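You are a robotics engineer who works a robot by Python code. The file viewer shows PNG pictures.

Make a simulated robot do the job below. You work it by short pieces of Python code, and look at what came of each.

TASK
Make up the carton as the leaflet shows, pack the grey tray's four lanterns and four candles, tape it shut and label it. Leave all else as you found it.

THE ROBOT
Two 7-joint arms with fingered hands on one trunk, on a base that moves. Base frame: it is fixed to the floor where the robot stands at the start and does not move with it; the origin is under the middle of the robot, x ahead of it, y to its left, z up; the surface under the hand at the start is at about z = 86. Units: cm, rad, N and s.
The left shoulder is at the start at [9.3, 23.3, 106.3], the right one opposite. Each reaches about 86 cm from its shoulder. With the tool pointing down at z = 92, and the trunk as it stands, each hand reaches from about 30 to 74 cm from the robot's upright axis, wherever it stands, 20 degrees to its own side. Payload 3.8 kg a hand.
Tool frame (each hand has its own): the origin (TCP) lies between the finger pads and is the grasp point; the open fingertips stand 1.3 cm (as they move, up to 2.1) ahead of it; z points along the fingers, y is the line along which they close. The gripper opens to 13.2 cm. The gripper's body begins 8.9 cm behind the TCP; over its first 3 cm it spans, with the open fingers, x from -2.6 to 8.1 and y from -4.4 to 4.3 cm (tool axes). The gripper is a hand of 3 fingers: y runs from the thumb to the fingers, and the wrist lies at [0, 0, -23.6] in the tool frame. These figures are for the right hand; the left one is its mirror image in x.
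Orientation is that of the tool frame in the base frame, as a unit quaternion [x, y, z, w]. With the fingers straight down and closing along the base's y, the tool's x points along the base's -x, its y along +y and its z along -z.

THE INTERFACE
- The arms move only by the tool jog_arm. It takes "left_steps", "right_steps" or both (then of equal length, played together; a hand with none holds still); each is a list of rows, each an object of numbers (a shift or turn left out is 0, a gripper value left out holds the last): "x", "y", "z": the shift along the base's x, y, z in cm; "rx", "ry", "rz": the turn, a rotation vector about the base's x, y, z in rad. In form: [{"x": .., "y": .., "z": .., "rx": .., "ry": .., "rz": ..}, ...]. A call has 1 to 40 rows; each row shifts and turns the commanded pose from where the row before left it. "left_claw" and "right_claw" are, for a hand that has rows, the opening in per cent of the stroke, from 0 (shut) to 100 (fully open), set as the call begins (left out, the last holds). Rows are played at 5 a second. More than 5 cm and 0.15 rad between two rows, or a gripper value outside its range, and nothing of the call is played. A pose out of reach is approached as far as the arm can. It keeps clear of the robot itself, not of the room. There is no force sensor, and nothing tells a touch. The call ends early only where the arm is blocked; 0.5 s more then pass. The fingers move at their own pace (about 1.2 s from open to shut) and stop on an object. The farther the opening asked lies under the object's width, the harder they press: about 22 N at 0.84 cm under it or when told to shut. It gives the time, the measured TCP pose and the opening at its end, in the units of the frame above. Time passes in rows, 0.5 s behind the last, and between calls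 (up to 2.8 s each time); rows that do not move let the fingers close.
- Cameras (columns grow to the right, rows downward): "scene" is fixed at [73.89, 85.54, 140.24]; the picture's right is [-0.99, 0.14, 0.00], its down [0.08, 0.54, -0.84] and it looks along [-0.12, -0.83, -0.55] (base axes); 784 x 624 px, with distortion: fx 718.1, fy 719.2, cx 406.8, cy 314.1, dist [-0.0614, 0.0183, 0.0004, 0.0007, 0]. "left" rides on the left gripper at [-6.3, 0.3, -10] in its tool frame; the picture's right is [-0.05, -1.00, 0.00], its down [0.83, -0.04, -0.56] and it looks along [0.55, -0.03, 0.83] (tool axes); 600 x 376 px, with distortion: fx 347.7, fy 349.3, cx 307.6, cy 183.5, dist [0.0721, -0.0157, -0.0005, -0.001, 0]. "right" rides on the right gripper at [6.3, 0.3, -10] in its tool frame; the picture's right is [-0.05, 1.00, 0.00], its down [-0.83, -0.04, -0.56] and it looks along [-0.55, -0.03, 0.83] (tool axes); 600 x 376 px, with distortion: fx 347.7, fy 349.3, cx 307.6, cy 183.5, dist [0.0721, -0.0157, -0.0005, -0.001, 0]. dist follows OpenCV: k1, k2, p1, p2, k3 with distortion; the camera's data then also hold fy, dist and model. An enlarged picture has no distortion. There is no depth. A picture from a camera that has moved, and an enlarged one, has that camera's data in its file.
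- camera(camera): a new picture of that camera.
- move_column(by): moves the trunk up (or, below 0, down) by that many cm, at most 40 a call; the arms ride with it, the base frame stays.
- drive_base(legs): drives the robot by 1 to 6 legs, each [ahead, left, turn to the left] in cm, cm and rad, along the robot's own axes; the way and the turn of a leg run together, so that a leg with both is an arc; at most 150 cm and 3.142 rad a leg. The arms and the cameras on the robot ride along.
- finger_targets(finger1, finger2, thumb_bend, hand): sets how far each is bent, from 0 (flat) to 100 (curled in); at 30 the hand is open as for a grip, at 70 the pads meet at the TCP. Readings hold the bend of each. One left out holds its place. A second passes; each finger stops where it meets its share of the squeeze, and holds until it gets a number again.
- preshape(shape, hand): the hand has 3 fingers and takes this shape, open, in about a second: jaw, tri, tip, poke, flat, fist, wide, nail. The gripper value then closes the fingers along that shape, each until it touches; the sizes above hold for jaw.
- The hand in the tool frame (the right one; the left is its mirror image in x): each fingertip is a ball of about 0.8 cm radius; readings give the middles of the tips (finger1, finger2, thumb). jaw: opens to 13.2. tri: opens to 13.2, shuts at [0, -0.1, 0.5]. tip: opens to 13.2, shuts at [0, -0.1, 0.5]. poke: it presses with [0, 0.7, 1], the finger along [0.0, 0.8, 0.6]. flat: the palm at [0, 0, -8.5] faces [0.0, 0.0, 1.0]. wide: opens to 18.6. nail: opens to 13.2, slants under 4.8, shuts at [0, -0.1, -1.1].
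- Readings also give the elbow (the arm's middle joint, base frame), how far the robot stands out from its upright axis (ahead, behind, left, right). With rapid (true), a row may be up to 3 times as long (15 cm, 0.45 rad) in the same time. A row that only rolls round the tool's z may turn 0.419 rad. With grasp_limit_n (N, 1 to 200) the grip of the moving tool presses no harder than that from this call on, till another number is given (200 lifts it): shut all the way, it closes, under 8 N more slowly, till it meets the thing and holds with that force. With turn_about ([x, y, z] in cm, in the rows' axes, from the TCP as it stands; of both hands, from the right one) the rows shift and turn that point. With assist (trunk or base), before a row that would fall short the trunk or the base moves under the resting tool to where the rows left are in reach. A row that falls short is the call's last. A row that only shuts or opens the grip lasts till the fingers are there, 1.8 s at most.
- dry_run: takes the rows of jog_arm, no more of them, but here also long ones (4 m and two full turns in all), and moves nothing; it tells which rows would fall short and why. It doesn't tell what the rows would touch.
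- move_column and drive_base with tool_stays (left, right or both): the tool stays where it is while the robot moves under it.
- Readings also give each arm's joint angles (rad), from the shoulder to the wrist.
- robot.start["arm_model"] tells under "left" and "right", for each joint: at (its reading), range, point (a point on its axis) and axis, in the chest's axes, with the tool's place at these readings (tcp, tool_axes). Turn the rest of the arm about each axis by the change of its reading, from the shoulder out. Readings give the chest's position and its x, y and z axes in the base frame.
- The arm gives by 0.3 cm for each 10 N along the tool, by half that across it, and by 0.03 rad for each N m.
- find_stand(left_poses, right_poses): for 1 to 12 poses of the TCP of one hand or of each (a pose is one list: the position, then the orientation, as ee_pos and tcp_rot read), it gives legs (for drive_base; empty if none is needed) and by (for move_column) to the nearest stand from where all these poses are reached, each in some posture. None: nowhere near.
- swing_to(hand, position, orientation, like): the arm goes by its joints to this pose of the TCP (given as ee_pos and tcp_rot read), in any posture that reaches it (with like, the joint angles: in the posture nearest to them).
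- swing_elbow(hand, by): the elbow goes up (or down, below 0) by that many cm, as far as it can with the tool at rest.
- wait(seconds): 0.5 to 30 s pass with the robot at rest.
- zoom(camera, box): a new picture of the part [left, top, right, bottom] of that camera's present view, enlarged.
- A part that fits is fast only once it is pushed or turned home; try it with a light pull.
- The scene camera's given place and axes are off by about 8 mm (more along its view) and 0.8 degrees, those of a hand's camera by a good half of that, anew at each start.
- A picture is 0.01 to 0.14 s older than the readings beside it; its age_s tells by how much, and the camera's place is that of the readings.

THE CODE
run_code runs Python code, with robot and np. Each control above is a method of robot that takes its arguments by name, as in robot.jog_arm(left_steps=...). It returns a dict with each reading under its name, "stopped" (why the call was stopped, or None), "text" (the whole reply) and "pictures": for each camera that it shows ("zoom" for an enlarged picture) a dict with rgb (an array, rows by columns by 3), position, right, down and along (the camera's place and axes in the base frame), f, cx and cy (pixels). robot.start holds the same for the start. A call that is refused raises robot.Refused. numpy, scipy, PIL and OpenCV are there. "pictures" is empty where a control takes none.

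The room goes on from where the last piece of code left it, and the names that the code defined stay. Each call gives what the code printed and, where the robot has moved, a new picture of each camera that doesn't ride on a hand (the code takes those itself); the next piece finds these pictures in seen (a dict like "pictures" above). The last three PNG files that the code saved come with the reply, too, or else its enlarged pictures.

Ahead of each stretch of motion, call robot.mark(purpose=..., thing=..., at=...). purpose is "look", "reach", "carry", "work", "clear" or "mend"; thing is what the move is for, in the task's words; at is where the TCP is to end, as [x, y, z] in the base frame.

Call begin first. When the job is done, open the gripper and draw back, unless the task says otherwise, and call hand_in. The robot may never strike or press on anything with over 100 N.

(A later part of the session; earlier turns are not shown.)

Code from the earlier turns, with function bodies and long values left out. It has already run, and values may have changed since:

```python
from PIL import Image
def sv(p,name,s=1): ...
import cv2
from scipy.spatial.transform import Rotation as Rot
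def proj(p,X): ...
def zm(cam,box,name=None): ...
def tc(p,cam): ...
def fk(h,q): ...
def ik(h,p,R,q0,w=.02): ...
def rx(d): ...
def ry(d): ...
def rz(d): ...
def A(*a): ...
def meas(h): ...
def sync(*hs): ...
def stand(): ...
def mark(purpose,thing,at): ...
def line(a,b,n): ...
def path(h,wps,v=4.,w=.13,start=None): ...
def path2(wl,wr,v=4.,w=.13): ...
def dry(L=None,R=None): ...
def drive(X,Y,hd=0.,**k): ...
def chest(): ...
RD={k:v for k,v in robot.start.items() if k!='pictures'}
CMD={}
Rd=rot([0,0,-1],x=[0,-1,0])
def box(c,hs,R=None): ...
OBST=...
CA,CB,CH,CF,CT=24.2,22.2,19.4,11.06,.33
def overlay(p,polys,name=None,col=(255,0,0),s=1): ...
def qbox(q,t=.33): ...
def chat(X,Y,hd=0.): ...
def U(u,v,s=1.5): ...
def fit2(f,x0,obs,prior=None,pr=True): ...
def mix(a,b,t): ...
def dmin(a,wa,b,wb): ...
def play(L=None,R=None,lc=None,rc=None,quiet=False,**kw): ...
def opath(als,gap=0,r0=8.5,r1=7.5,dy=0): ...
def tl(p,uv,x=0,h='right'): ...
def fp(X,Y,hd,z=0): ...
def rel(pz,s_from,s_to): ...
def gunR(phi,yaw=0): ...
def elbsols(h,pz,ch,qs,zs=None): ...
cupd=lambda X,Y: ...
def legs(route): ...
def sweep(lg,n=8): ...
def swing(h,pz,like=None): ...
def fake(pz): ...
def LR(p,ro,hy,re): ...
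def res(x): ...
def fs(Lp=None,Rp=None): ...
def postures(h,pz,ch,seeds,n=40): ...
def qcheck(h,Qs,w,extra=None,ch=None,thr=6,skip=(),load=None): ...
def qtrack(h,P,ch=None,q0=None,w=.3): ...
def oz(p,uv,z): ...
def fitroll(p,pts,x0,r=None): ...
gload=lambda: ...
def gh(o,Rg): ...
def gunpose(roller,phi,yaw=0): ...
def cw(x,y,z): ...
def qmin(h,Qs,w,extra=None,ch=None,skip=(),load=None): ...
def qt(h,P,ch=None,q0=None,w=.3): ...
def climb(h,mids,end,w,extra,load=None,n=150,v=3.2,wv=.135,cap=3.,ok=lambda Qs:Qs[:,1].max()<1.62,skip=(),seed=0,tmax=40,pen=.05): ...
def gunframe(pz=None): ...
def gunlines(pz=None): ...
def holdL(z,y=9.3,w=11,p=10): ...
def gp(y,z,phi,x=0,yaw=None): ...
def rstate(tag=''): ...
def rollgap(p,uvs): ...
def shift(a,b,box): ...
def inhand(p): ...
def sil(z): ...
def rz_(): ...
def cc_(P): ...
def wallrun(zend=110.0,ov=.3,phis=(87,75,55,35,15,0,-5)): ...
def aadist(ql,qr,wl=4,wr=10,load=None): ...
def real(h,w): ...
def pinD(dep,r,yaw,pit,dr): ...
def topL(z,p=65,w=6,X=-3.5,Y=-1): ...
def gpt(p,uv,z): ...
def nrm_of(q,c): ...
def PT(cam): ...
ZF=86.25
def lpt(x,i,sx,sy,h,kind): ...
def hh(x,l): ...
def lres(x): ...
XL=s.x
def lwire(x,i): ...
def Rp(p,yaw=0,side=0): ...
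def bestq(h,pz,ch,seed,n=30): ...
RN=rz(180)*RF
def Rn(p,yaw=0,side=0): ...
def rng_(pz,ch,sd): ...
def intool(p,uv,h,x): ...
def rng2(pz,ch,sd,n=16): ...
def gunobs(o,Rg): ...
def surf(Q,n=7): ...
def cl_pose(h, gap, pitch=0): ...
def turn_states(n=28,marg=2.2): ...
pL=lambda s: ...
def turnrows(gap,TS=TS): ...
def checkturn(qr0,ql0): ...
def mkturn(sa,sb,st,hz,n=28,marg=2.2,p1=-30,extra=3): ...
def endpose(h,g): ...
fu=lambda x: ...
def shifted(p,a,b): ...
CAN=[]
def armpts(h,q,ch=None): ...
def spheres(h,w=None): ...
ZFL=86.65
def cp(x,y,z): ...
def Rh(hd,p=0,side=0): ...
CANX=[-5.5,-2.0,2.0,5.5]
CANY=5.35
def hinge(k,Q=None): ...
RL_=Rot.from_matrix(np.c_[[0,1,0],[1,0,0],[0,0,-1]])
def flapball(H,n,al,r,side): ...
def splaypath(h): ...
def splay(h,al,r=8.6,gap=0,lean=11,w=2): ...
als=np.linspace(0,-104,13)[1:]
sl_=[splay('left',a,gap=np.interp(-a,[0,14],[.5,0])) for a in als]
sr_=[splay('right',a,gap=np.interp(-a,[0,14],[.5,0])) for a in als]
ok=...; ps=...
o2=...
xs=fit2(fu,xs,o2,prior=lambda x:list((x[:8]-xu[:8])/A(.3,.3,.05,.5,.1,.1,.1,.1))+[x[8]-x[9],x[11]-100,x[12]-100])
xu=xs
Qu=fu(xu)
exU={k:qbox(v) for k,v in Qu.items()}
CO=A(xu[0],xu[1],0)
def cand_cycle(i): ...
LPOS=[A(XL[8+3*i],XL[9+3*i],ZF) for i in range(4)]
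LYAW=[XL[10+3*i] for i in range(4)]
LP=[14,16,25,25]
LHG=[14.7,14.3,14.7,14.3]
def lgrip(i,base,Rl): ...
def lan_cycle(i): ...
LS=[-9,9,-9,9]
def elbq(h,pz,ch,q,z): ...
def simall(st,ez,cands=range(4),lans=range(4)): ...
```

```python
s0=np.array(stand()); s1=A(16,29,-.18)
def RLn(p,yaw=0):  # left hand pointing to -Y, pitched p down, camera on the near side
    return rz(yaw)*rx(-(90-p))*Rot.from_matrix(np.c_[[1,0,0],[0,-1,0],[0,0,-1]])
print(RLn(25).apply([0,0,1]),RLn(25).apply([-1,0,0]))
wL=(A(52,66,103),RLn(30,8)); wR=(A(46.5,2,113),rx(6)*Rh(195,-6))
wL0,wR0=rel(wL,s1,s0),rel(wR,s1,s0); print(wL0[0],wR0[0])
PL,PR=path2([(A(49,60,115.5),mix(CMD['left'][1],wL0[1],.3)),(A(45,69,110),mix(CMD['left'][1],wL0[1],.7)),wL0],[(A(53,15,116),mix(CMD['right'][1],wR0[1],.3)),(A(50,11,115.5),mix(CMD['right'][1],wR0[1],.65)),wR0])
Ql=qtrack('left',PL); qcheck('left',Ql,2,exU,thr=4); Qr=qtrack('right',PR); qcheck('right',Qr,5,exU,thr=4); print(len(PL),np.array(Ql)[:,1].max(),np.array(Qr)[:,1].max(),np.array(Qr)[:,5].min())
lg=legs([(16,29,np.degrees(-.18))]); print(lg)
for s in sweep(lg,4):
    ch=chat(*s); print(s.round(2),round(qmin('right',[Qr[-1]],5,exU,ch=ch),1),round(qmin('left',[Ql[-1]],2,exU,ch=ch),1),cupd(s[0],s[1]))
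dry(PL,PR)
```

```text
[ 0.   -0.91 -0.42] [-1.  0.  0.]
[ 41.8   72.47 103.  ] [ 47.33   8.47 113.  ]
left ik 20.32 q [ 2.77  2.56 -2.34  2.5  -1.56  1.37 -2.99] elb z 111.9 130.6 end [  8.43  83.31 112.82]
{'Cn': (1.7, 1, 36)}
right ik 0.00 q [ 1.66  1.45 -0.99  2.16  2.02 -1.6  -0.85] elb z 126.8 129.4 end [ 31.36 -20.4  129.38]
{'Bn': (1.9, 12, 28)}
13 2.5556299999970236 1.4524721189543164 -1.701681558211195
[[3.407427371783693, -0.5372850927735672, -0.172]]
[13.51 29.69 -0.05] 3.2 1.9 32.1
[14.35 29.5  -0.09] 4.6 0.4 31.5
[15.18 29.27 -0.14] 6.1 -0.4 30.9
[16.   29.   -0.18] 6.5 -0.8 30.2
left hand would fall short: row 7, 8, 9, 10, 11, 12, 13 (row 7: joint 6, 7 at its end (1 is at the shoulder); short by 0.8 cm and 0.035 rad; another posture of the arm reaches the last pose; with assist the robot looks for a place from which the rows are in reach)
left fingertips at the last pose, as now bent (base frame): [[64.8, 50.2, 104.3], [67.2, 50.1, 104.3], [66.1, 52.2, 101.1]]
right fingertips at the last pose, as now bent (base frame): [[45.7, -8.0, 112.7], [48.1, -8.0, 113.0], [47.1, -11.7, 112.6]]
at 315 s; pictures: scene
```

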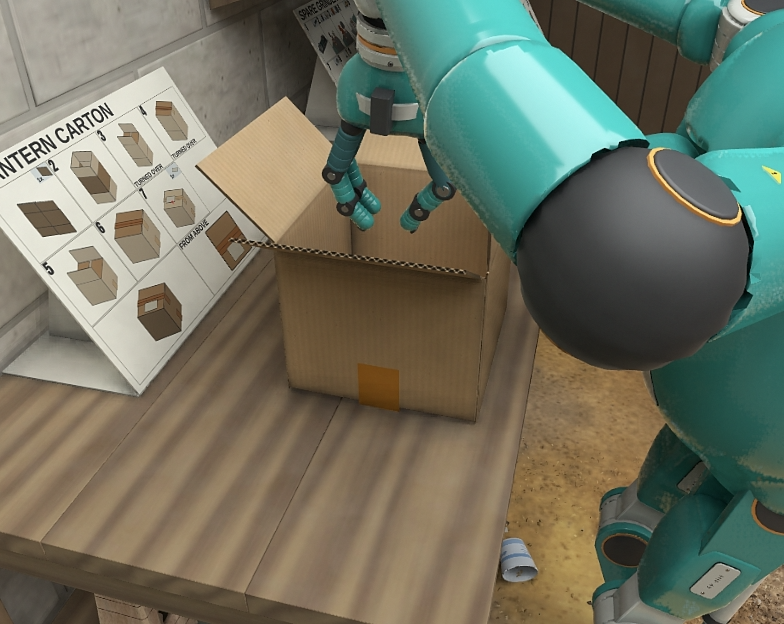

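```python
def RLf(p,yaw=0): return rz(yaw)*rx(-(90-p))*Rd
wL=(A(54,64,102),RLf(28,5)); wL0=rel(wL,s1,s0); print(wL0[0])
PL,PR=path2([(A(50,60,116),mix(CMD['left'][1],wL0[1],.35)),(A(46,68,110),mix(CMD['left'][1],wL0[1],.7)),wL0],[(A(53,15,116),mix(CMD['right'][1],wR0[1],.3)),(A(50,11,116),mix(CMD['right'][1],wR0[1],.65)),(wR0[0]+A(0,-1,1),wR0[1])])
Ql=qtrack('left',PL); qcheck('left',Ql,2,exU,thr=4); Qr=qtrack('right',PR); qcheck('right',Qr,5,exU,thr=4); print(len(PL),np.array(Ql)[:,1].max(),np.array(Qr)[:,1].max(),np.array(Qr)[:,5].min()); print(np.array(Ql).round(2))
for s in sweep(lg,4):
    ch=chat(*s); print(s.round(2),round(qmin('right',[Qr[-1]],5,exU,ch=ch),1),round(qmin('left',[Ql[-1]],2,exU,ch=ch),1),cupd(s[0],s[1]))
dry(PL,PR)
```

```text
[ 44.11  70.84 102.  ]
left ik 36.22 q [ 1.96  0.8   2.37  1.71  1.19  2.   -1.59] elb z 109.9 130.4 end [ 42.85  66.98 130.42]
{'Cn': (1.6, 3, 36)}
right ik 0.00 q [ 1.7   1.49 -1.02  2.14  2.05 -1.6  -0.89] elb z 126.5 130.1 end [ 30.36 -20.74 130.08]
{'Bn': (2.4, 0, 20)}
23 1.8544972849416104 1.4871174876495261 -1.6915449282085133
[[ 1.44  1.44 -0.75  2.08 -1.24  1.63 -2.19]
 [ 1.4   1.5  -0.72  2.12 -1.25  1.59 -2.32]
 [ 1.36  1.57 -0.68  2.16 -1.25  1.54 -2.46]
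 [ 1.32  1.65 -0.65  2.19 -1.24  1.47 -2.62]
 [ 1.27  1.75 -0.63  2.21 -1.22  1.37 -2.78]
 [ 1.23  1.85 -0.63  2.23 -1.17  1.26 -2.97]
 [ 0.68  1.42  0.2   2.21 -1.38  1.69 -2.99]
 [ 0.77  1.14  0.34  2.26 -1.49  2.   -2.99]
 [ 0.73  1.13  0.39  2.33 -1.5   2.   -2.99]
 [ 0.7   1.13  0.43  2.4  -1.5   2.   -2.99]
 [ 0.68  1.13  0.46  2.47 -1.5   2.   -2.99]
 [ 0.67  1.14  0.48  2.5  -1.48  2.   -2.99]
 [ 0.68  1.16  0.48  2.5  -1.44  2.   -2.99]
 [ 0.7   1.17  0.48  2.5  -1.41  2.   -2.99]
 [ 0.71  1.19  0.48  2.5  -1.37  2.   -2.99]
 [ 0.72  1.2   0.49  2.5  -1.33  2.   -2.99]
 [ 0.75  1.2   0.47  2.5  -1.3   2.   -2.99]
 [ 0.78  1.2   0.44  2.5  -1.27  2.   -2.99]
 [ 0.81  1.2   0.41  2.5  -1.24  2.   -2.99]
 [ 0.85  1.19  0.39  2.5  -1.2   2.   -2.99]
 [ 0.89  1.19  0.37  2.5  -1.16  2.   -2.99]
 [ 0.9   1.14  0.49  2.5  -1.01  2.   -2.99]
 [ 1.96  0.8   2.37  1.71  1.19  2.   -1.59]]
[13.51 29.69 -0.05] 4.6 12.5 32.1
[14.35 29.5  -0.09] 6.0 11.3 31.5
[15.18 29.27 -0.14] 6.2 10.1 30.9
[16.   29.   -0.18] 6.2 8.7 30.2
left hand would fall short: row 8, 9, 10, 11, 12, 13, 14, 15, 16, 17, 18, 19, 20, 21, 22, 23 (row 8: joint 7 at its end (1 is at the shoulder); short by 0.8 cm and 0.087 rad; another posture of the arm reaches the last pose; with assist the robot looks for a place from which the rows are in reach)
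left fingertips at the last pose, as now bent (base frame): [[65.7, 49.4, 100.7], [65.6, 48.4, 102.8], [69.4, 48.5, 101.8]]
right fingertips at the last pose, as now bent (base frame): [[45.4, -8.8, 113.6], [47.8, -8.8, 113.9], [46.7, -12.6, 113.5]]
at 315 s; pictures: scene
```

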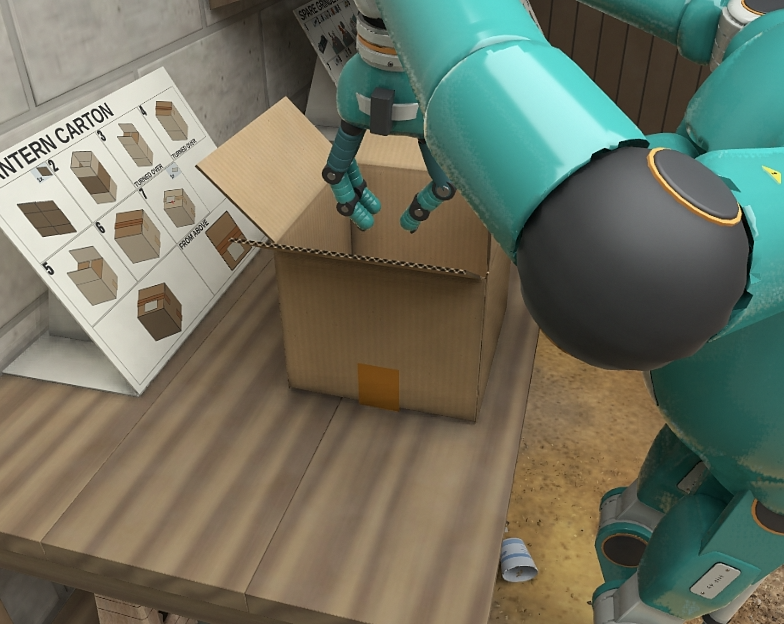

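```python
print(Rd.as_matrix().round(2))
def RLf(p,yaw=0): return rz(yaw)*rx(-(90-p))*RN
print(RLf(28).apply([0,0,1]),RLf(28).apply([-1,0,0]))
wL=(A(54,64,102),RLf(28,5)); wL0=rel(wL,s1,s0)
PL,PR=path2([(A(50,60,116.5),mix(CMD['left'][1],wL0[1],.35)),(A(46,68,110),mix(CMD['left'][1],wL0[1],.7)),wL0],[(A(53,15,116),mix(CMD['right'][1],wR0[1],.3)),(A(50,11,116),mix(CMD['right'][1],wR0[1],.65)),(wR0[0]+A(0,-1,1),wR0[1])])
Ql=qtrack('left',PL); qcheck('left',Ql,2,exU,thr=4); Qr=qtrack('right',PR); qcheck('right',Qr,5,exU,thr=4); print(len(PL),np.array(Ql)[:,1].max(),np.array(Qr)[:,1].max(),np.array(Qr)[:,5].min()); print(np.array(Ql)[::2].round(2))
for s in sweep(lg,4):
    ch=chat(*s); print(s.round(2),round(qmin('right',[Qr[-1]],5,exU,ch=ch),1),round(qmin('left',[Ql[-1]],2,exU,ch=ch),1),cupd(s[0],s[1]))
dry(PL,PR)
```

```text
[[ 0. -1.  0.]
 [-1.  0.  0.]
 [ 0. -0. -1.]]
[ 0.   -0.88 -0.47] [ 1. -0.  0.]
left ik 0.00 q [ 0.8   2.03 -1.34  1.73  0.04  1.23 -2.13] elb z 125.9 130.6 end [ 15.13  83.99 130.03]
{'Cn': (1.7, 1, 28)}
right ik 0.00 q [ 1.69  1.48 -1.    2.14  2.04 -1.61 -0.88] elb z 126.6 129.9 end [ 30.49 -20.75 129.86]
{'Bn': (2.5, 0, 20)}
17 2.036042052438671 1.4825208444060307 -1.6965859483586017
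[[ 1.44  1.43 -0.77  2.   -1.15  1.65 -2.05]
 [ 1.39  1.53 -0.76  1.91 -1.02  1.64 -2.01]
 [ 1.34  1.62 -0.76  1.82 -0.88  1.63 -1.98]
 [ 1.25  1.74 -0.79  1.77 -0.74  1.58 -1.96]
 [ 1.13  1.87 -0.87  1.76 -0.59  1.48 -2.  ]
 [ 1.03  1.97 -0.98  1.74 -0.43  1.42 -2.05]
 [ 0.95  2.02 -1.11  1.73 -0.27  1.35 -2.08]
 [ 0.87  2.04 -1.23  1.73 -0.12  1.28 -2.11]
 [ 0.8   2.03 -1.34  1.73  0.04  1.23 -2.13]]
[13.51 29.69 -0.05] 4.6 12.0 32.1
[14.35 29.5  -0.09] 6.0 10.5 31.5
[15.18 29.27 -0.14] 6.2 9.0 30.9
[16.   29.   -0.18] 6.2 7.4 30.2
every row is in reach
left fingertips at the last pose, as now bent (base frame): [[68.7, 49.4, 100.1], [66.4, 49.8, 100.2], [67.4, 47.9, 103.6]]
right fingertips at the last pose, as now bent (base frame): [[45.4, -8.9, 113.7], [47.8, -8.9, 114.0], [46.7, -12.6, 113.6]]
at 315 s; pictures: scene
```

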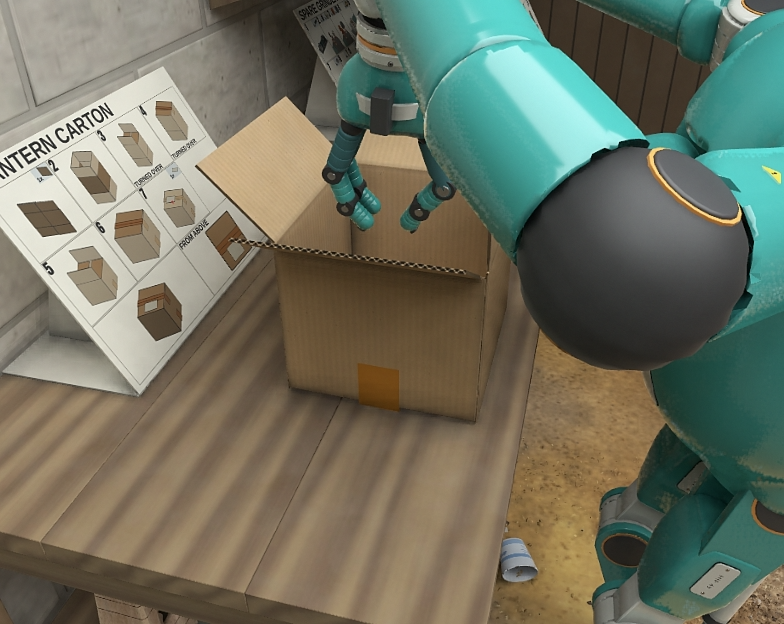

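```python
def RLr(p,ro,yaw=0): return rz(yaw)*rx(-(90-p))*rz(ro)*RL_     # ro=0 camera up, 90 camera far
print(np.degrees((RLr(28,90,5)*RLf(28,5).inv()).magnitude()))
c_,Rc_=chest()
for p1,r1,p2,r2,p3,r3,X3,yw in ((55,0,30,10,20,60,48,0),(45,0,20,20,15,90,48,0),(50,0,25,0,15,45,48,0),(50,0,25,10,10,90,52,-10),(40,0,15,30,5,90,52,-10),(40,0,15,10,10,45,52,-10)):
    w=[(A(54,58,117),RLr(p1,r1,yw)),(A(53,66,110),RLr(p2,r2,yw)),(A(X3,70,102),RLr(p3,r3,yw+5))]
    P=path('left',w); Qs,e=qt('left',P); print(len(P),round(e,2),'q2',Qs[:,1].max().round(2),'q7',Qs[:,6].min().round(2),(c_+Rc_@fk('left',Qs[-1])[2][3]).round(0),Qs[-1].round(2),round(qmin('left',Qs,2,exU),1))
```

```text
2.7040206848623402e-15
16 0.0 q2 1.73 q7 -2.96 [ 20.  86. 122.] [ 0.46  1.73 -0.8   1.44 -0.09  1.47 -2.53] 2.5
20 0.0 q2 1.69 q7 -2.86 [ 20.  86. 121.] [ 0.47  1.69 -0.84  1.4  -0.03  1.52 -2.04] 2.5
15 0.01 q2 1.64 q7 -2.99 [ 18.  86. 115.] [ 0.13  1.5  -0.23  1.38 -0.3   1.56 -2.59] 2.5
21 0.0 q2 1.5 q7 -2.99 [ 27.  83. 115.] [ 0.76  1.4  -0.91  1.01 -0.19  1.83 -1.94] 2.5
21 0.0 q2 1.5 q7 -2.77 [ 28.  83. 113.] [ 0.74  1.36 -0.9   0.95 -0.13  1.88 -1.95] 2.5
15 0.0 q2 1.5 q7 -2.99 [ 27.  83. 113.] [ 0.64  1.34 -0.64  1.   -0.32  1.85 -2.63] 2.5
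at 315 s; pictures: none, as the robot has not moved
```

```python
wl=[(A(54,58,117),RLr(42,0,-8)),(A(53,66,110),RLr(16,30,-9)),(A(49,70,102),RLr(8,85,-5))]
PL,PR=path2(wl,[(A(53,15,116),mix(CMD['right'][1],wR0[1],.3)),(A(50,11,116),mix(CMD['right'][1],wR0[1],.65)),(wR0[0]+A(0,-1,1),wR0[1])],v=4.5,w=.145)
Ql=qtrack('left',PL); qcheck('left',Ql,2,exU,thr=4); Qr=qtrack('right',PR); qcheck('right',Qr,5,exU,thr=4); print(len(PL))
for s in sweep(lg,4):
    ch=chat(*s); print(s.round(2),round(qmin('right',[Qr[-1]],5,exU,ch=ch),1),round(qmin('left',[Ql[-1]],2,exU,ch=ch),1),cupd(s[0],s[1]))
dry(PL,PR)
mark('clear','carton top flaps',PR[-1][0])
ok=play(PL,PR,rc=4.6/13.2*100)
if ok:
    mark('reach','candle',wR[0])
    drive(16,29,-.18); sync('left','right')
    pr_=PT('right'); sv(pr_,'r.png',1.5)
```

```text
left ik 0.00 q [ 0.63  1.48 -0.86  1.14 -0.12  1.8  -2.07] elb z 115.6 125.3 end [ 24.41  84.46 115.63]
{'Cn': (2.5, 1, 28)}
right ik 0.00 q [ 1.68  1.48 -1.    2.14  2.04 -1.61 -0.88] elb z 126.6 129.8 end [ 30.51 -20.75 129.82]
{'Bn': (2.5, 0, 20)}
17
[13.51 29.69 -0.05] 4.6 10.7 32.1
[14.35 29.5  -0.09] 6.0 10.2 31.5
[15.18 29.27 -0.14] 6.2 8.8 30.9
[16.   29.   -0.18] 6.2 7.3 30.2
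every row is in reach
left fingertips at the last pose, as now bent (base frame): [[72.9, 45.6, 100.2], [70.8, 46.8, 100.0], [71.4, 46.0, 103.9]]
right fingertips at the last pose, as now bent (base frame): [[45.4, -8.9, 113.7], [47.7, -8.9, 114.0], [46.7, -12.7, 113.5]]
t 319.1 stopped None stand [12.66 29.85 -0.01]
left [ 49.11  70.23 101.93] err [ 0.11  0.23 -0.07] rerr [-0.27 -0.14  0.2 ] w 1.97 q [ 0.67  1.48 -0.91  1.12 -0.1   1.81 -2.09] elb [ 24.93  84.6  116.02]
right [ 47.34   7.64 114.06] err [0.   0.17 0.06] rerr [-0.19 -0.14 -0.04] w 4.51 q [ 1.64  1.46 -0.93  2.14  2.04 -1.64 -0.86] elb [ 31.22 -20.93 129.11]
t 320.5 stopped None stand [15.97 28.78 -0.18]
left [ 59.1  62.4 102. ] err [0. 0. 0.] rerr [0. 0. 0.] w 1.97 q [ 0.67  1.48 -0.91  1.12 -0.1   1.81 -2.09] elb [ 37.4   80.83 115.6 ]
right [ 46.3    1.05 113.99] err [0. 0. 0.] rerr [0. 0. 0.] w 4.51 q [ 1.64  1.46 -0.93  2.14  2.04 -1.64 -0.86] elb [ 25.55 -23.99 128.92]
at 320 s; pictures: scene, r.png
```

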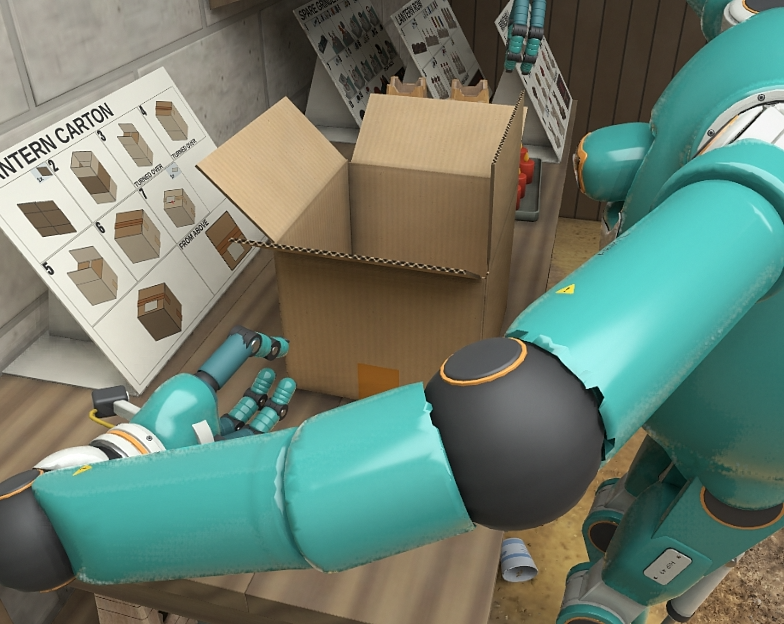

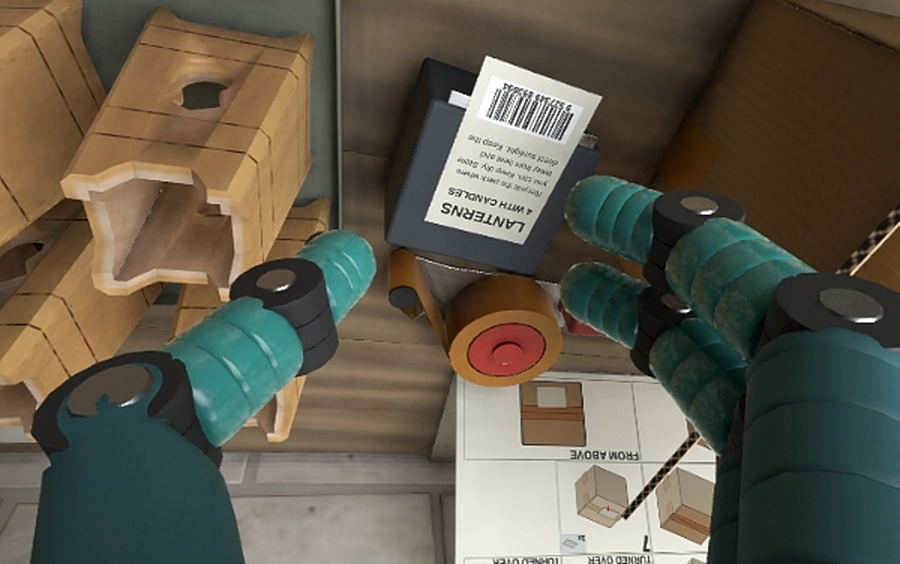

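```python
RT2=pr_
ZC=tc(zm('right',[0,0,240,220]),'right'); sv(ZC,'a.png',2)
Wl=sum([lwire(XL,i) for i in range(4)],[]); overlay(ZC,Wl,'b.png',s=2)
ZLB=tc(zm('right',[250,25,420,195]),'right'); sv(ZLB,'c.png',2)
```

```text
at 320 s; pictures: a.png, b.png, c.png
```

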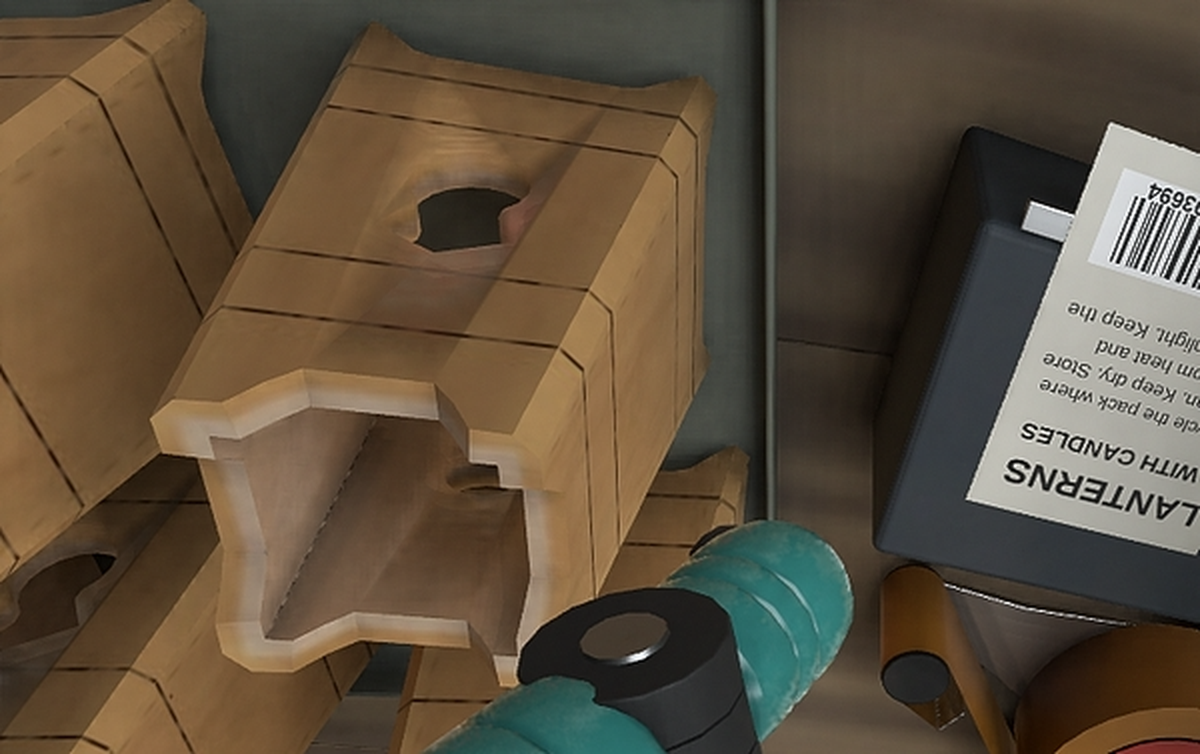

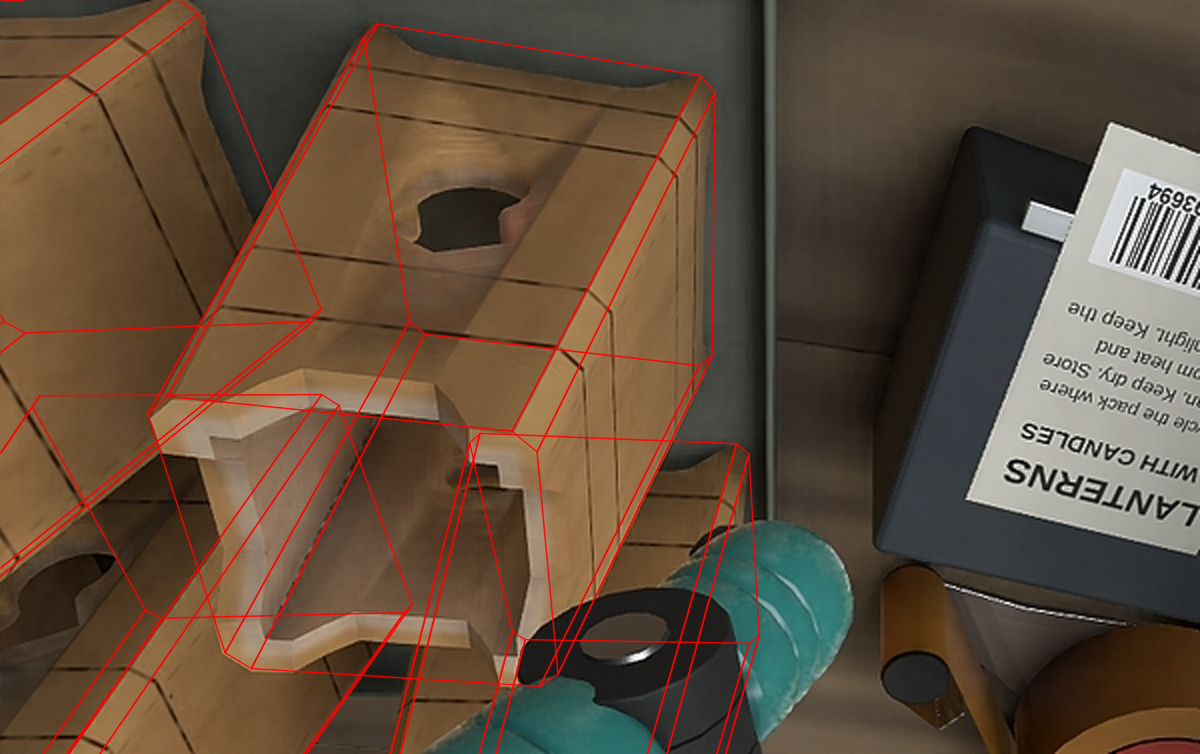

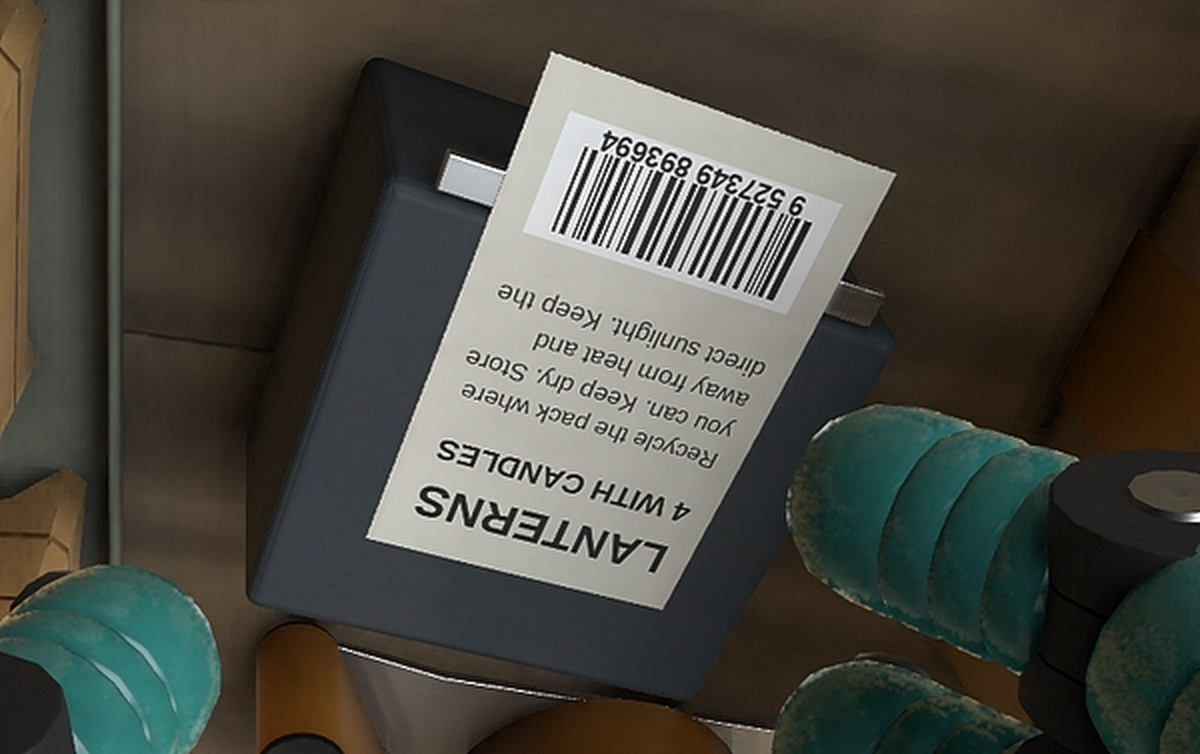

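```python
def chk(P,w,thr=2.,skip=(),extra=None,load=None,h='right',q0=None):
    Qs,e=qt(h,P,q0=q0); c,Rc=chest(); el=c+Rc@fk(h,Qs[-1])[2][3]
    q00=np.array(RD[h+'_joint angles'] if q0 is None else q0)
    print(h,len(P),'rows e%.2f'%e,'q2 %.2f'%Qs[:,1].max(),'dq %.2f'%np.abs(np.diff(np.r_[[q00],Qs],axis=0)).max(),'|q6| %.2f |q7| %.1f'%(np.abs(Qs[:,5]).max(),np.abs(Qs[:,6]).max()),'elb',el.round(0),end=' ')
    qcheck(h,Qs,w,{**exU,**(extra or {})},thr=thr,skip=skip,load=load); return Qs
del OBST['candles']
for i in range(4): OBST['C%d'%i]=box(A(CAN[i][0],CAN[i][1],88.35),A(1.45,1.45,2.1),Rot.identity())
c=CAN[0]; pre=(A(c[0]-.5,c[1]+.3,98),Rh(150))
P=path('right',[pre],v=4.5,w=.14); chk(P,4.6); dry(R=P)
mark('reach','candle',A(c[0],c[1],89.9))
ok=play(R=P)
def cwire(c,top=None,r=1.625,h=4.2):
    a=np.linspace(0,2*np.pi,25)[:-1]; cir=np.c_[np.cos(a),np.sin(a),0*a]*r; c=np.array(c,float)
    return [c+cir,c+cir-A(0,0,h),np.array([c,c+A(0,0,1.9)])]
pr_=PT('right'); RC1=pr_; overlay(pr_,sum([cwire(c) for c in CAN],[]),'r.png',s=2)
```

```text
right 6 rows e0.00 q2 1.57 dq 0.10 |q6| 1.60 |q7| 0.8 elb [ 22. -26. 125.] {}
every row is in reach
right fingertips at the last pose, as now bent (base frame): [[40.9, -21.4, 97.6], [42.4, -23.3, 97.6], [36.7, -26.2, 97.7]]
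t 322.3 stopped None stand [15.99 28.78 -0.18]
right [45.37 -7.75 97.92] err [-0.04 -0.11 -0.08] rerr [ 0.14  0.34 -0.35] w 4.51 q [ 1.32  1.55 -1.14  2.19  1.7  -1.46 -0.28] elb [ 22.03 -26.19 124.59]
at 322 s; pictures: scene, r.png
```

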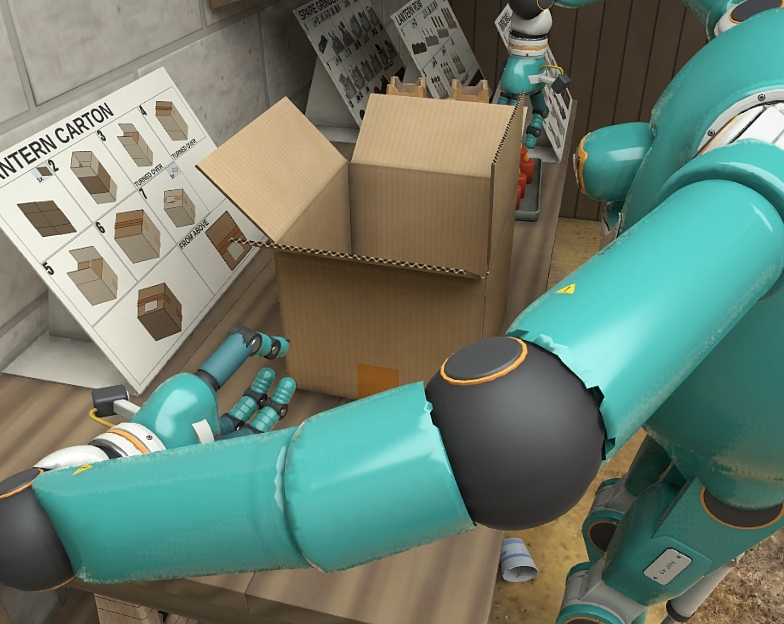

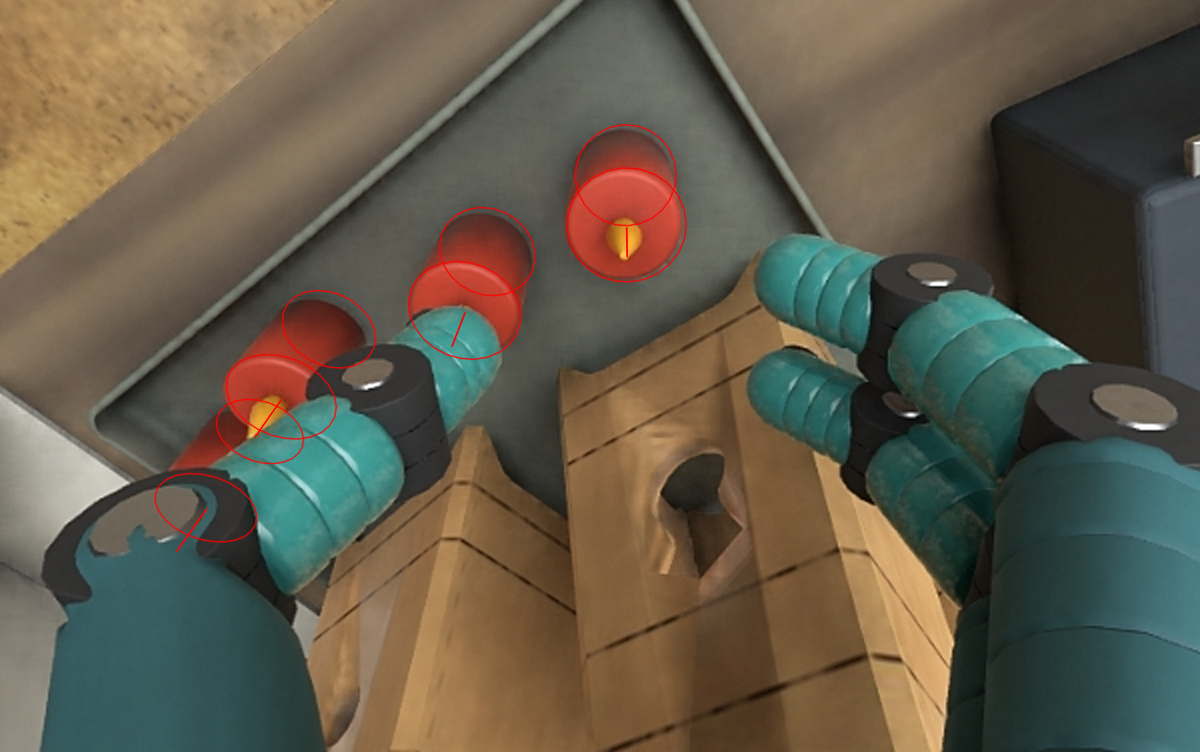

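```python
def cgrasp(i,hd):
    R=Rh(hd); c=CAN[i]; return (A(c[0],c[1],89.9)-R.apply([0,.11,0]),R)
g=cgrasp(0,150)
P=line(CMD['right'],g,3) if False else path('right',[(g[0]+A(0,0,4),g[1]),g],v=4.2)
chk(P,4.6,skip=('tray',)); 
ok=play(R=P)
ok=play(R=[g],rc=0,grasp_limit_n=12)
pr_=PT('right'); sv(pr_,'r.png',1.2)
```

```text
right 2 rows e0.00 q2 1.52 dq 0.10 |q6| 1.38 |q7| 0.3 elb [ 23. -26. 121.] {'NL': (1.5, 1, 33), 'C0': (0.4, 1, 28), 'C1': (-0.2, 1, 37)}
t 323.1 stopped None stand [15.98 28.77 -0.18]
right [45.95 -8.01 89.96] err [0.09 0.03 0.06] rerr [ 0.13  0.22 -0.09] w 4.51 q [ 1.22  1.48 -1.26  2.15  1.52 -1.31 -0.27] elb [ 23.58 -26.24 121.72]
t 324.4 stopped None stand [15.99 28.78 -0.18]
right [45.94 -8.   89.97] err [0.09 0.04 0.07] rerr [ 0.13  0.22 -0.09] w 2.41 q [ 1.22  1.48 -1.26  2.15  1.52 -1.31 -0.27] elb [ 23.58 -26.24 121.72]
at 324 s; pictures: scene, r.png
```

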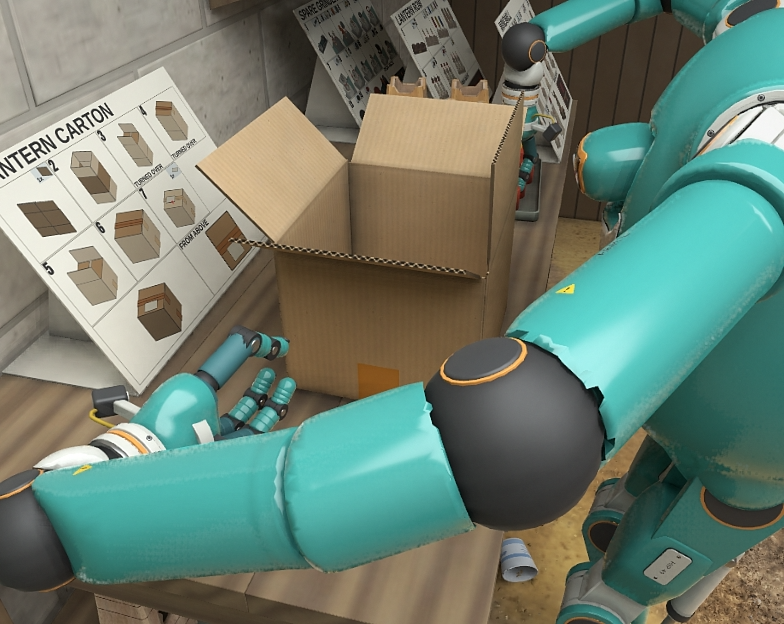

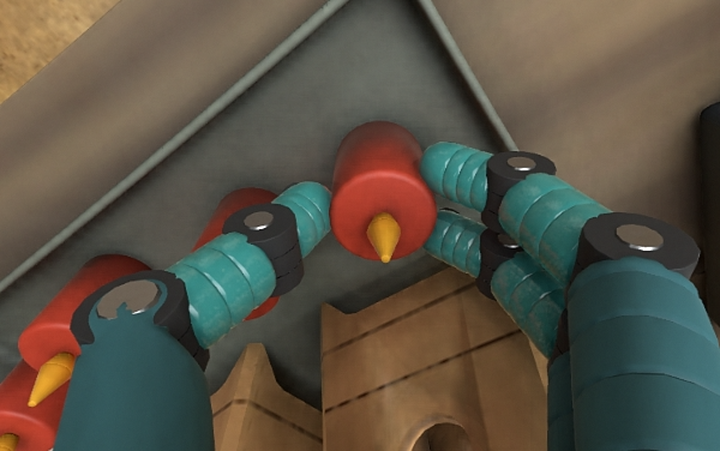

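```python
CLOAD=(np.array([[0,.11,1.],[0,.11,2.3]]),np.array([1.75,1.85]))
del OBST['C0']
def cplace(x,y,zb,hd):
    R=Rh(hd); return (cp(x,y,zb+3.68)-R.apply([0,.11,0]),R)
c=CAN[0]
w=[(A(c[0]-.5,c[1]+.5,98),Rh(148)),(A(46.5,1.5,112),rx(6)*Rh(125)),(A(50,12,118),rx(14)*Rh(95)),(cp(-3,-8,115.5),rx(12)*Rh(65)),cplace(-4.3,3,104,45)]
P=path('right',w,v=4.5,w=.145); Qs=chk(P,2.6,load=CLOAD,skip=('tray','table'))
P2=path('right',[cplace(-5.4,5.35,94,45),cplace(-5.5,5.35,87.1,45)],start=P[-1]); chk(P2,3.6,q0=Qs[-1],skip=('table',))
dry(R=P+P2)
if qmin('right',Qs[2:],2.6,exU,load=CLOAD)>1:
    mark('carry','candle',P2[-1][0]); ok=play(R=P)
    pr_=PT('right'); RIN=pr_; overlay(pr_,[Qu[k] for k in('Bf','Cf')],'r.png',s=2)
```

```text
right 18 rows e0.00 q2 1.56 dq 0.21 |q6| 1.65 |q7| 2.2 elb [ 43.   9. 135.] {'NL': (1.8, 0, 33), 'An': (1.8, 15, 40)}
right 5 rows e0.00 q2 0.24 dq 0.06 |q6| 1.33 |q7| 2.3 elb [ 45.  13. 127.] {'A': (0.9, 4, 40), 'An': (1.0, 4, 15), 'C': (0.9, 4, 55), 'Cn': (1.1, 3, 55), 'Cf': (1.4, 4, 28)}
every row is in reach
right fingertips at the last pose, as now bent (base frame): [[62.1, 17.9, 90.4], [59.9, 17.0, 90.4], [59.4, 21.2, 90.5]]
t 328.6 stopped None stand [15.98 28.77 -0.18]
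right [ 49.77  38.06 107.87] err [ 0.11 -0.24  0.19] rerr [-0.22  0.13 -0.29] w 2.45 q [ 2.2   0.28 -1.44  1.49  2.05 -1.43  2.23] elb [ 43.16   9.25 134.49]
at 329 s; pictures: scene, r.png
```

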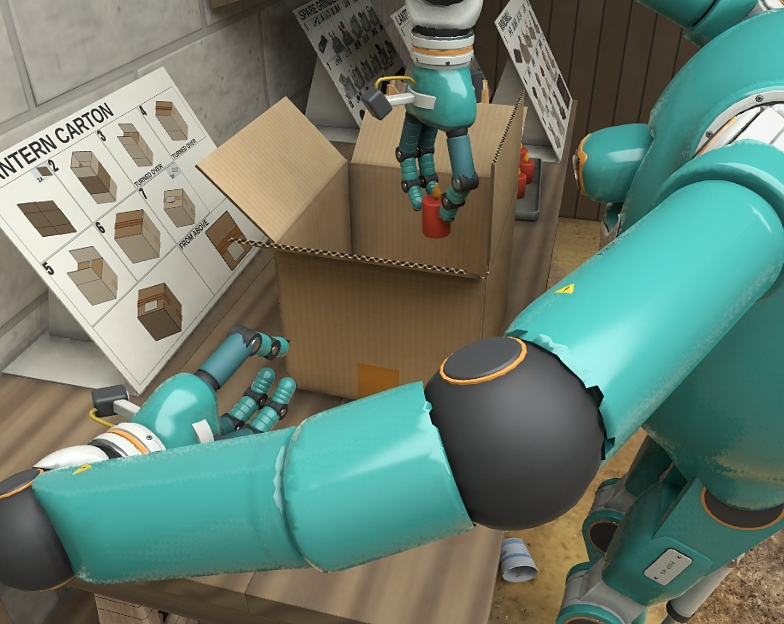

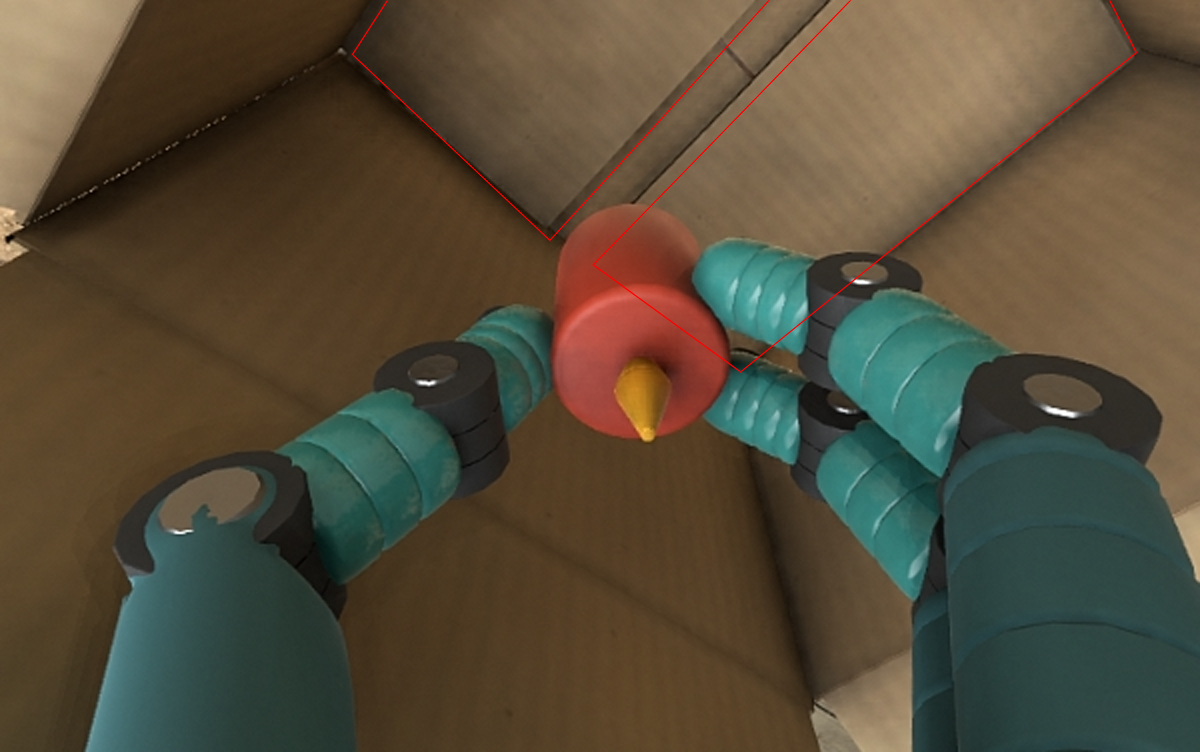

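```python
ZI=tc(zm('right',[150,0,450,150]),'right')
def flapq(a):
    x=xu.copy(); x[11]=x[12]=a; Q=fu(x); o=[]
    for k in('Bf','Cf'):
        n=np.cross(Q[k][1]-Q[k][0],Q[k][3]-Q[k][0]); n/=np.linalg.norm(n); n*=np.sign(n[2]); o.append(Q[k]+n*CT)
    return o
sv(ZI,'a.png',2)
im=cv2.resize(ZI['rgb'],None,fx=2,fy=2,interpolation=cv2.INTER_CUBIC)
for a,col in((90,(0,255,0)),(100,(255,0,0))):
    for q in flapq(a):
        uv=(proj(ZI,q)+.5)*2-.5; cv2.polylines(im,[np.round(uv*16).astype(np.int32)],True,col,1,cv2.LINE_AA,4)
Image.fromarray(im).save('b.png'); print(flapq(90)[1].round(2))
```

```text
[[43.22 47.48 86.52]
 [64.77 47.11 86.47]
 [64.58 36.05 86.5 ]
 [43.03 36.42 86.56]]
at 329 s; pictures: a.png, b.png
```

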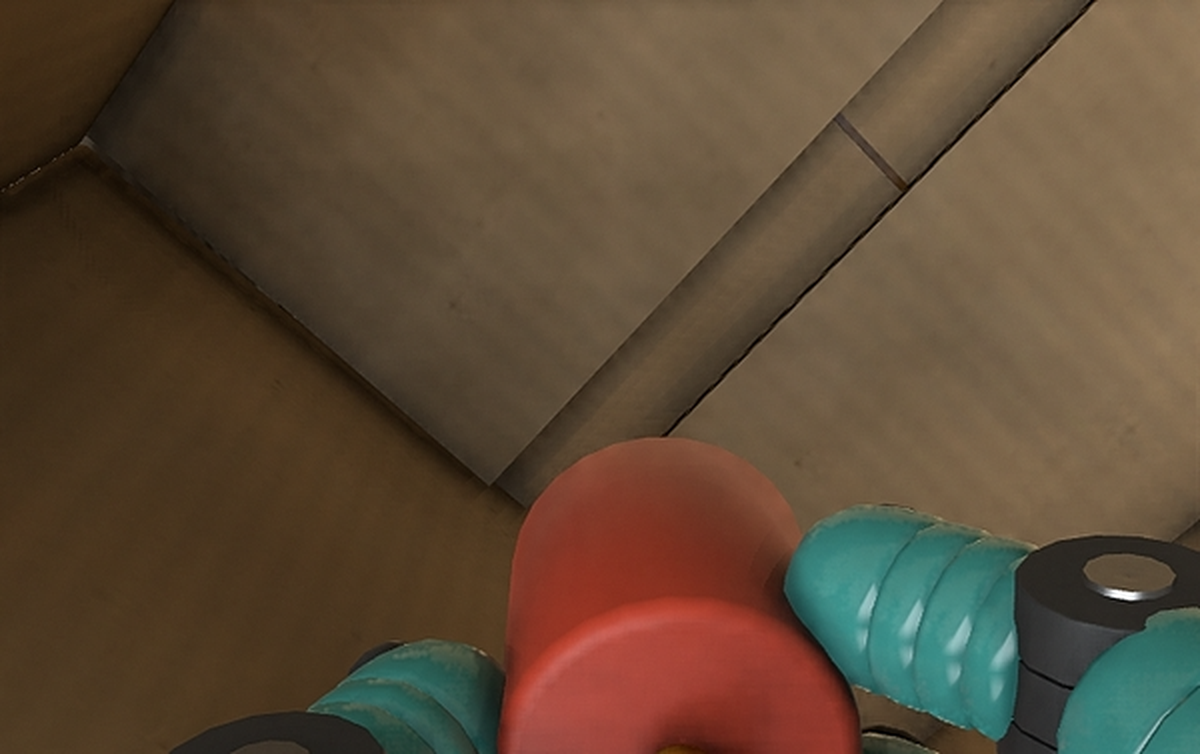

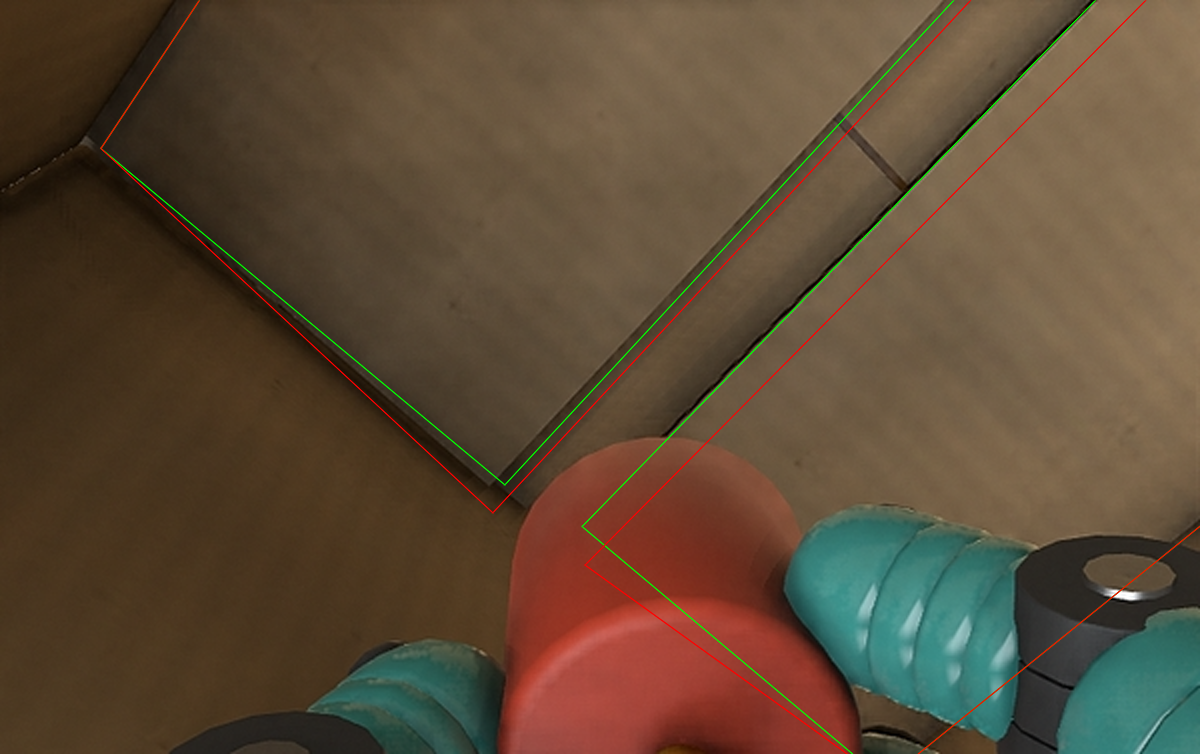

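```python
ZFL=86.58
for nm,uvs in(('C tip',((490,485),(700,262),(944,2))),('B tip',((671,435),(910,190),(1097,2))),('corner',((88,139),)),('seam',((838,117),(905,188)))):
    print(nm,[oz(ZI,U(*uv,2),ZFL).round(2).tolist() for uv in uvs])
print('near right corner',oz(RIN,U(1137,50,2),ZFL),'near wall/right top',oz(RIN,U(812,702,2),105.3),'near-left top',oz(RIN,U(17,235,2),105.3),CO)
```

```text
C tip [[42.8, 36.67, 86.58], [49.92, 36.48, 86.58], [56.82, 36.3, 86.58]]
B tip [[46.6, 34.28, 86.58], [53.99, 34.16, 86.58], [58.85, 34.03, 86.58]]
corner [[43.22, 47.75, 86.58]]
seam [[53.96, 36.34, 86.58], [53.94, 34.27, 86.58]]
near right corner [64.76 23.24 86.58] near wall/right top [ 42.92  23.77 105.3 ] near-left top [ 42.96  47.79 105.3 ] [54.04 35.22  0.  ]
at 329 s; pictures: none, as the robot has not moved
```

```python
CO=A(53.97,35.27,0)
def lane(x): return -.023*x
def held(pz=None): 
    p,R=pz or meas('right'); return p+R.apply([0,.11,-.5])
P2=path('right',[cplace(-5.3,1.0,96,45),cplace(-5.5,lane(-5.5),87.8,45)],v=4.2); Qs=chk(P2,3.8,skip=('table',))
if qmin('right',Qs,3.8,exU)>.5:
    mark('carry','candle',cplace(-5.5,0,ZFL,45)[0]); ok=play(R=P2)
    pr_=PT('right'); overlay(pr_,flapq(90)+cwire(held()),'r.png',s=2); print(held()-CO)
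```

```text
right 4 rows e0.00 q2 0.29 dq 0.10 |q6| 1.34 |q7| 2.4 elb [ 46.   8. 127.] {'A': (0.8, 3, 40), 'An': (1.2, 1, 40), 'Bf': (1.9, 3, 20)}
t 329.8 stopped None stand [15.99 28.78 -0.18]
right [48.5  35.49 91.68] err [0.1  0.02 0.2 ] rerr [-0.22  0.13 -0.15] w 2.45 q [ 1.99  0.23 -1.67  1.67  1.8  -1.13  2.37] elb [ 45.87   8.68 127.51]
[-5.39  0.14 92.18]
at 330 s; pictures: scene, r.png
```

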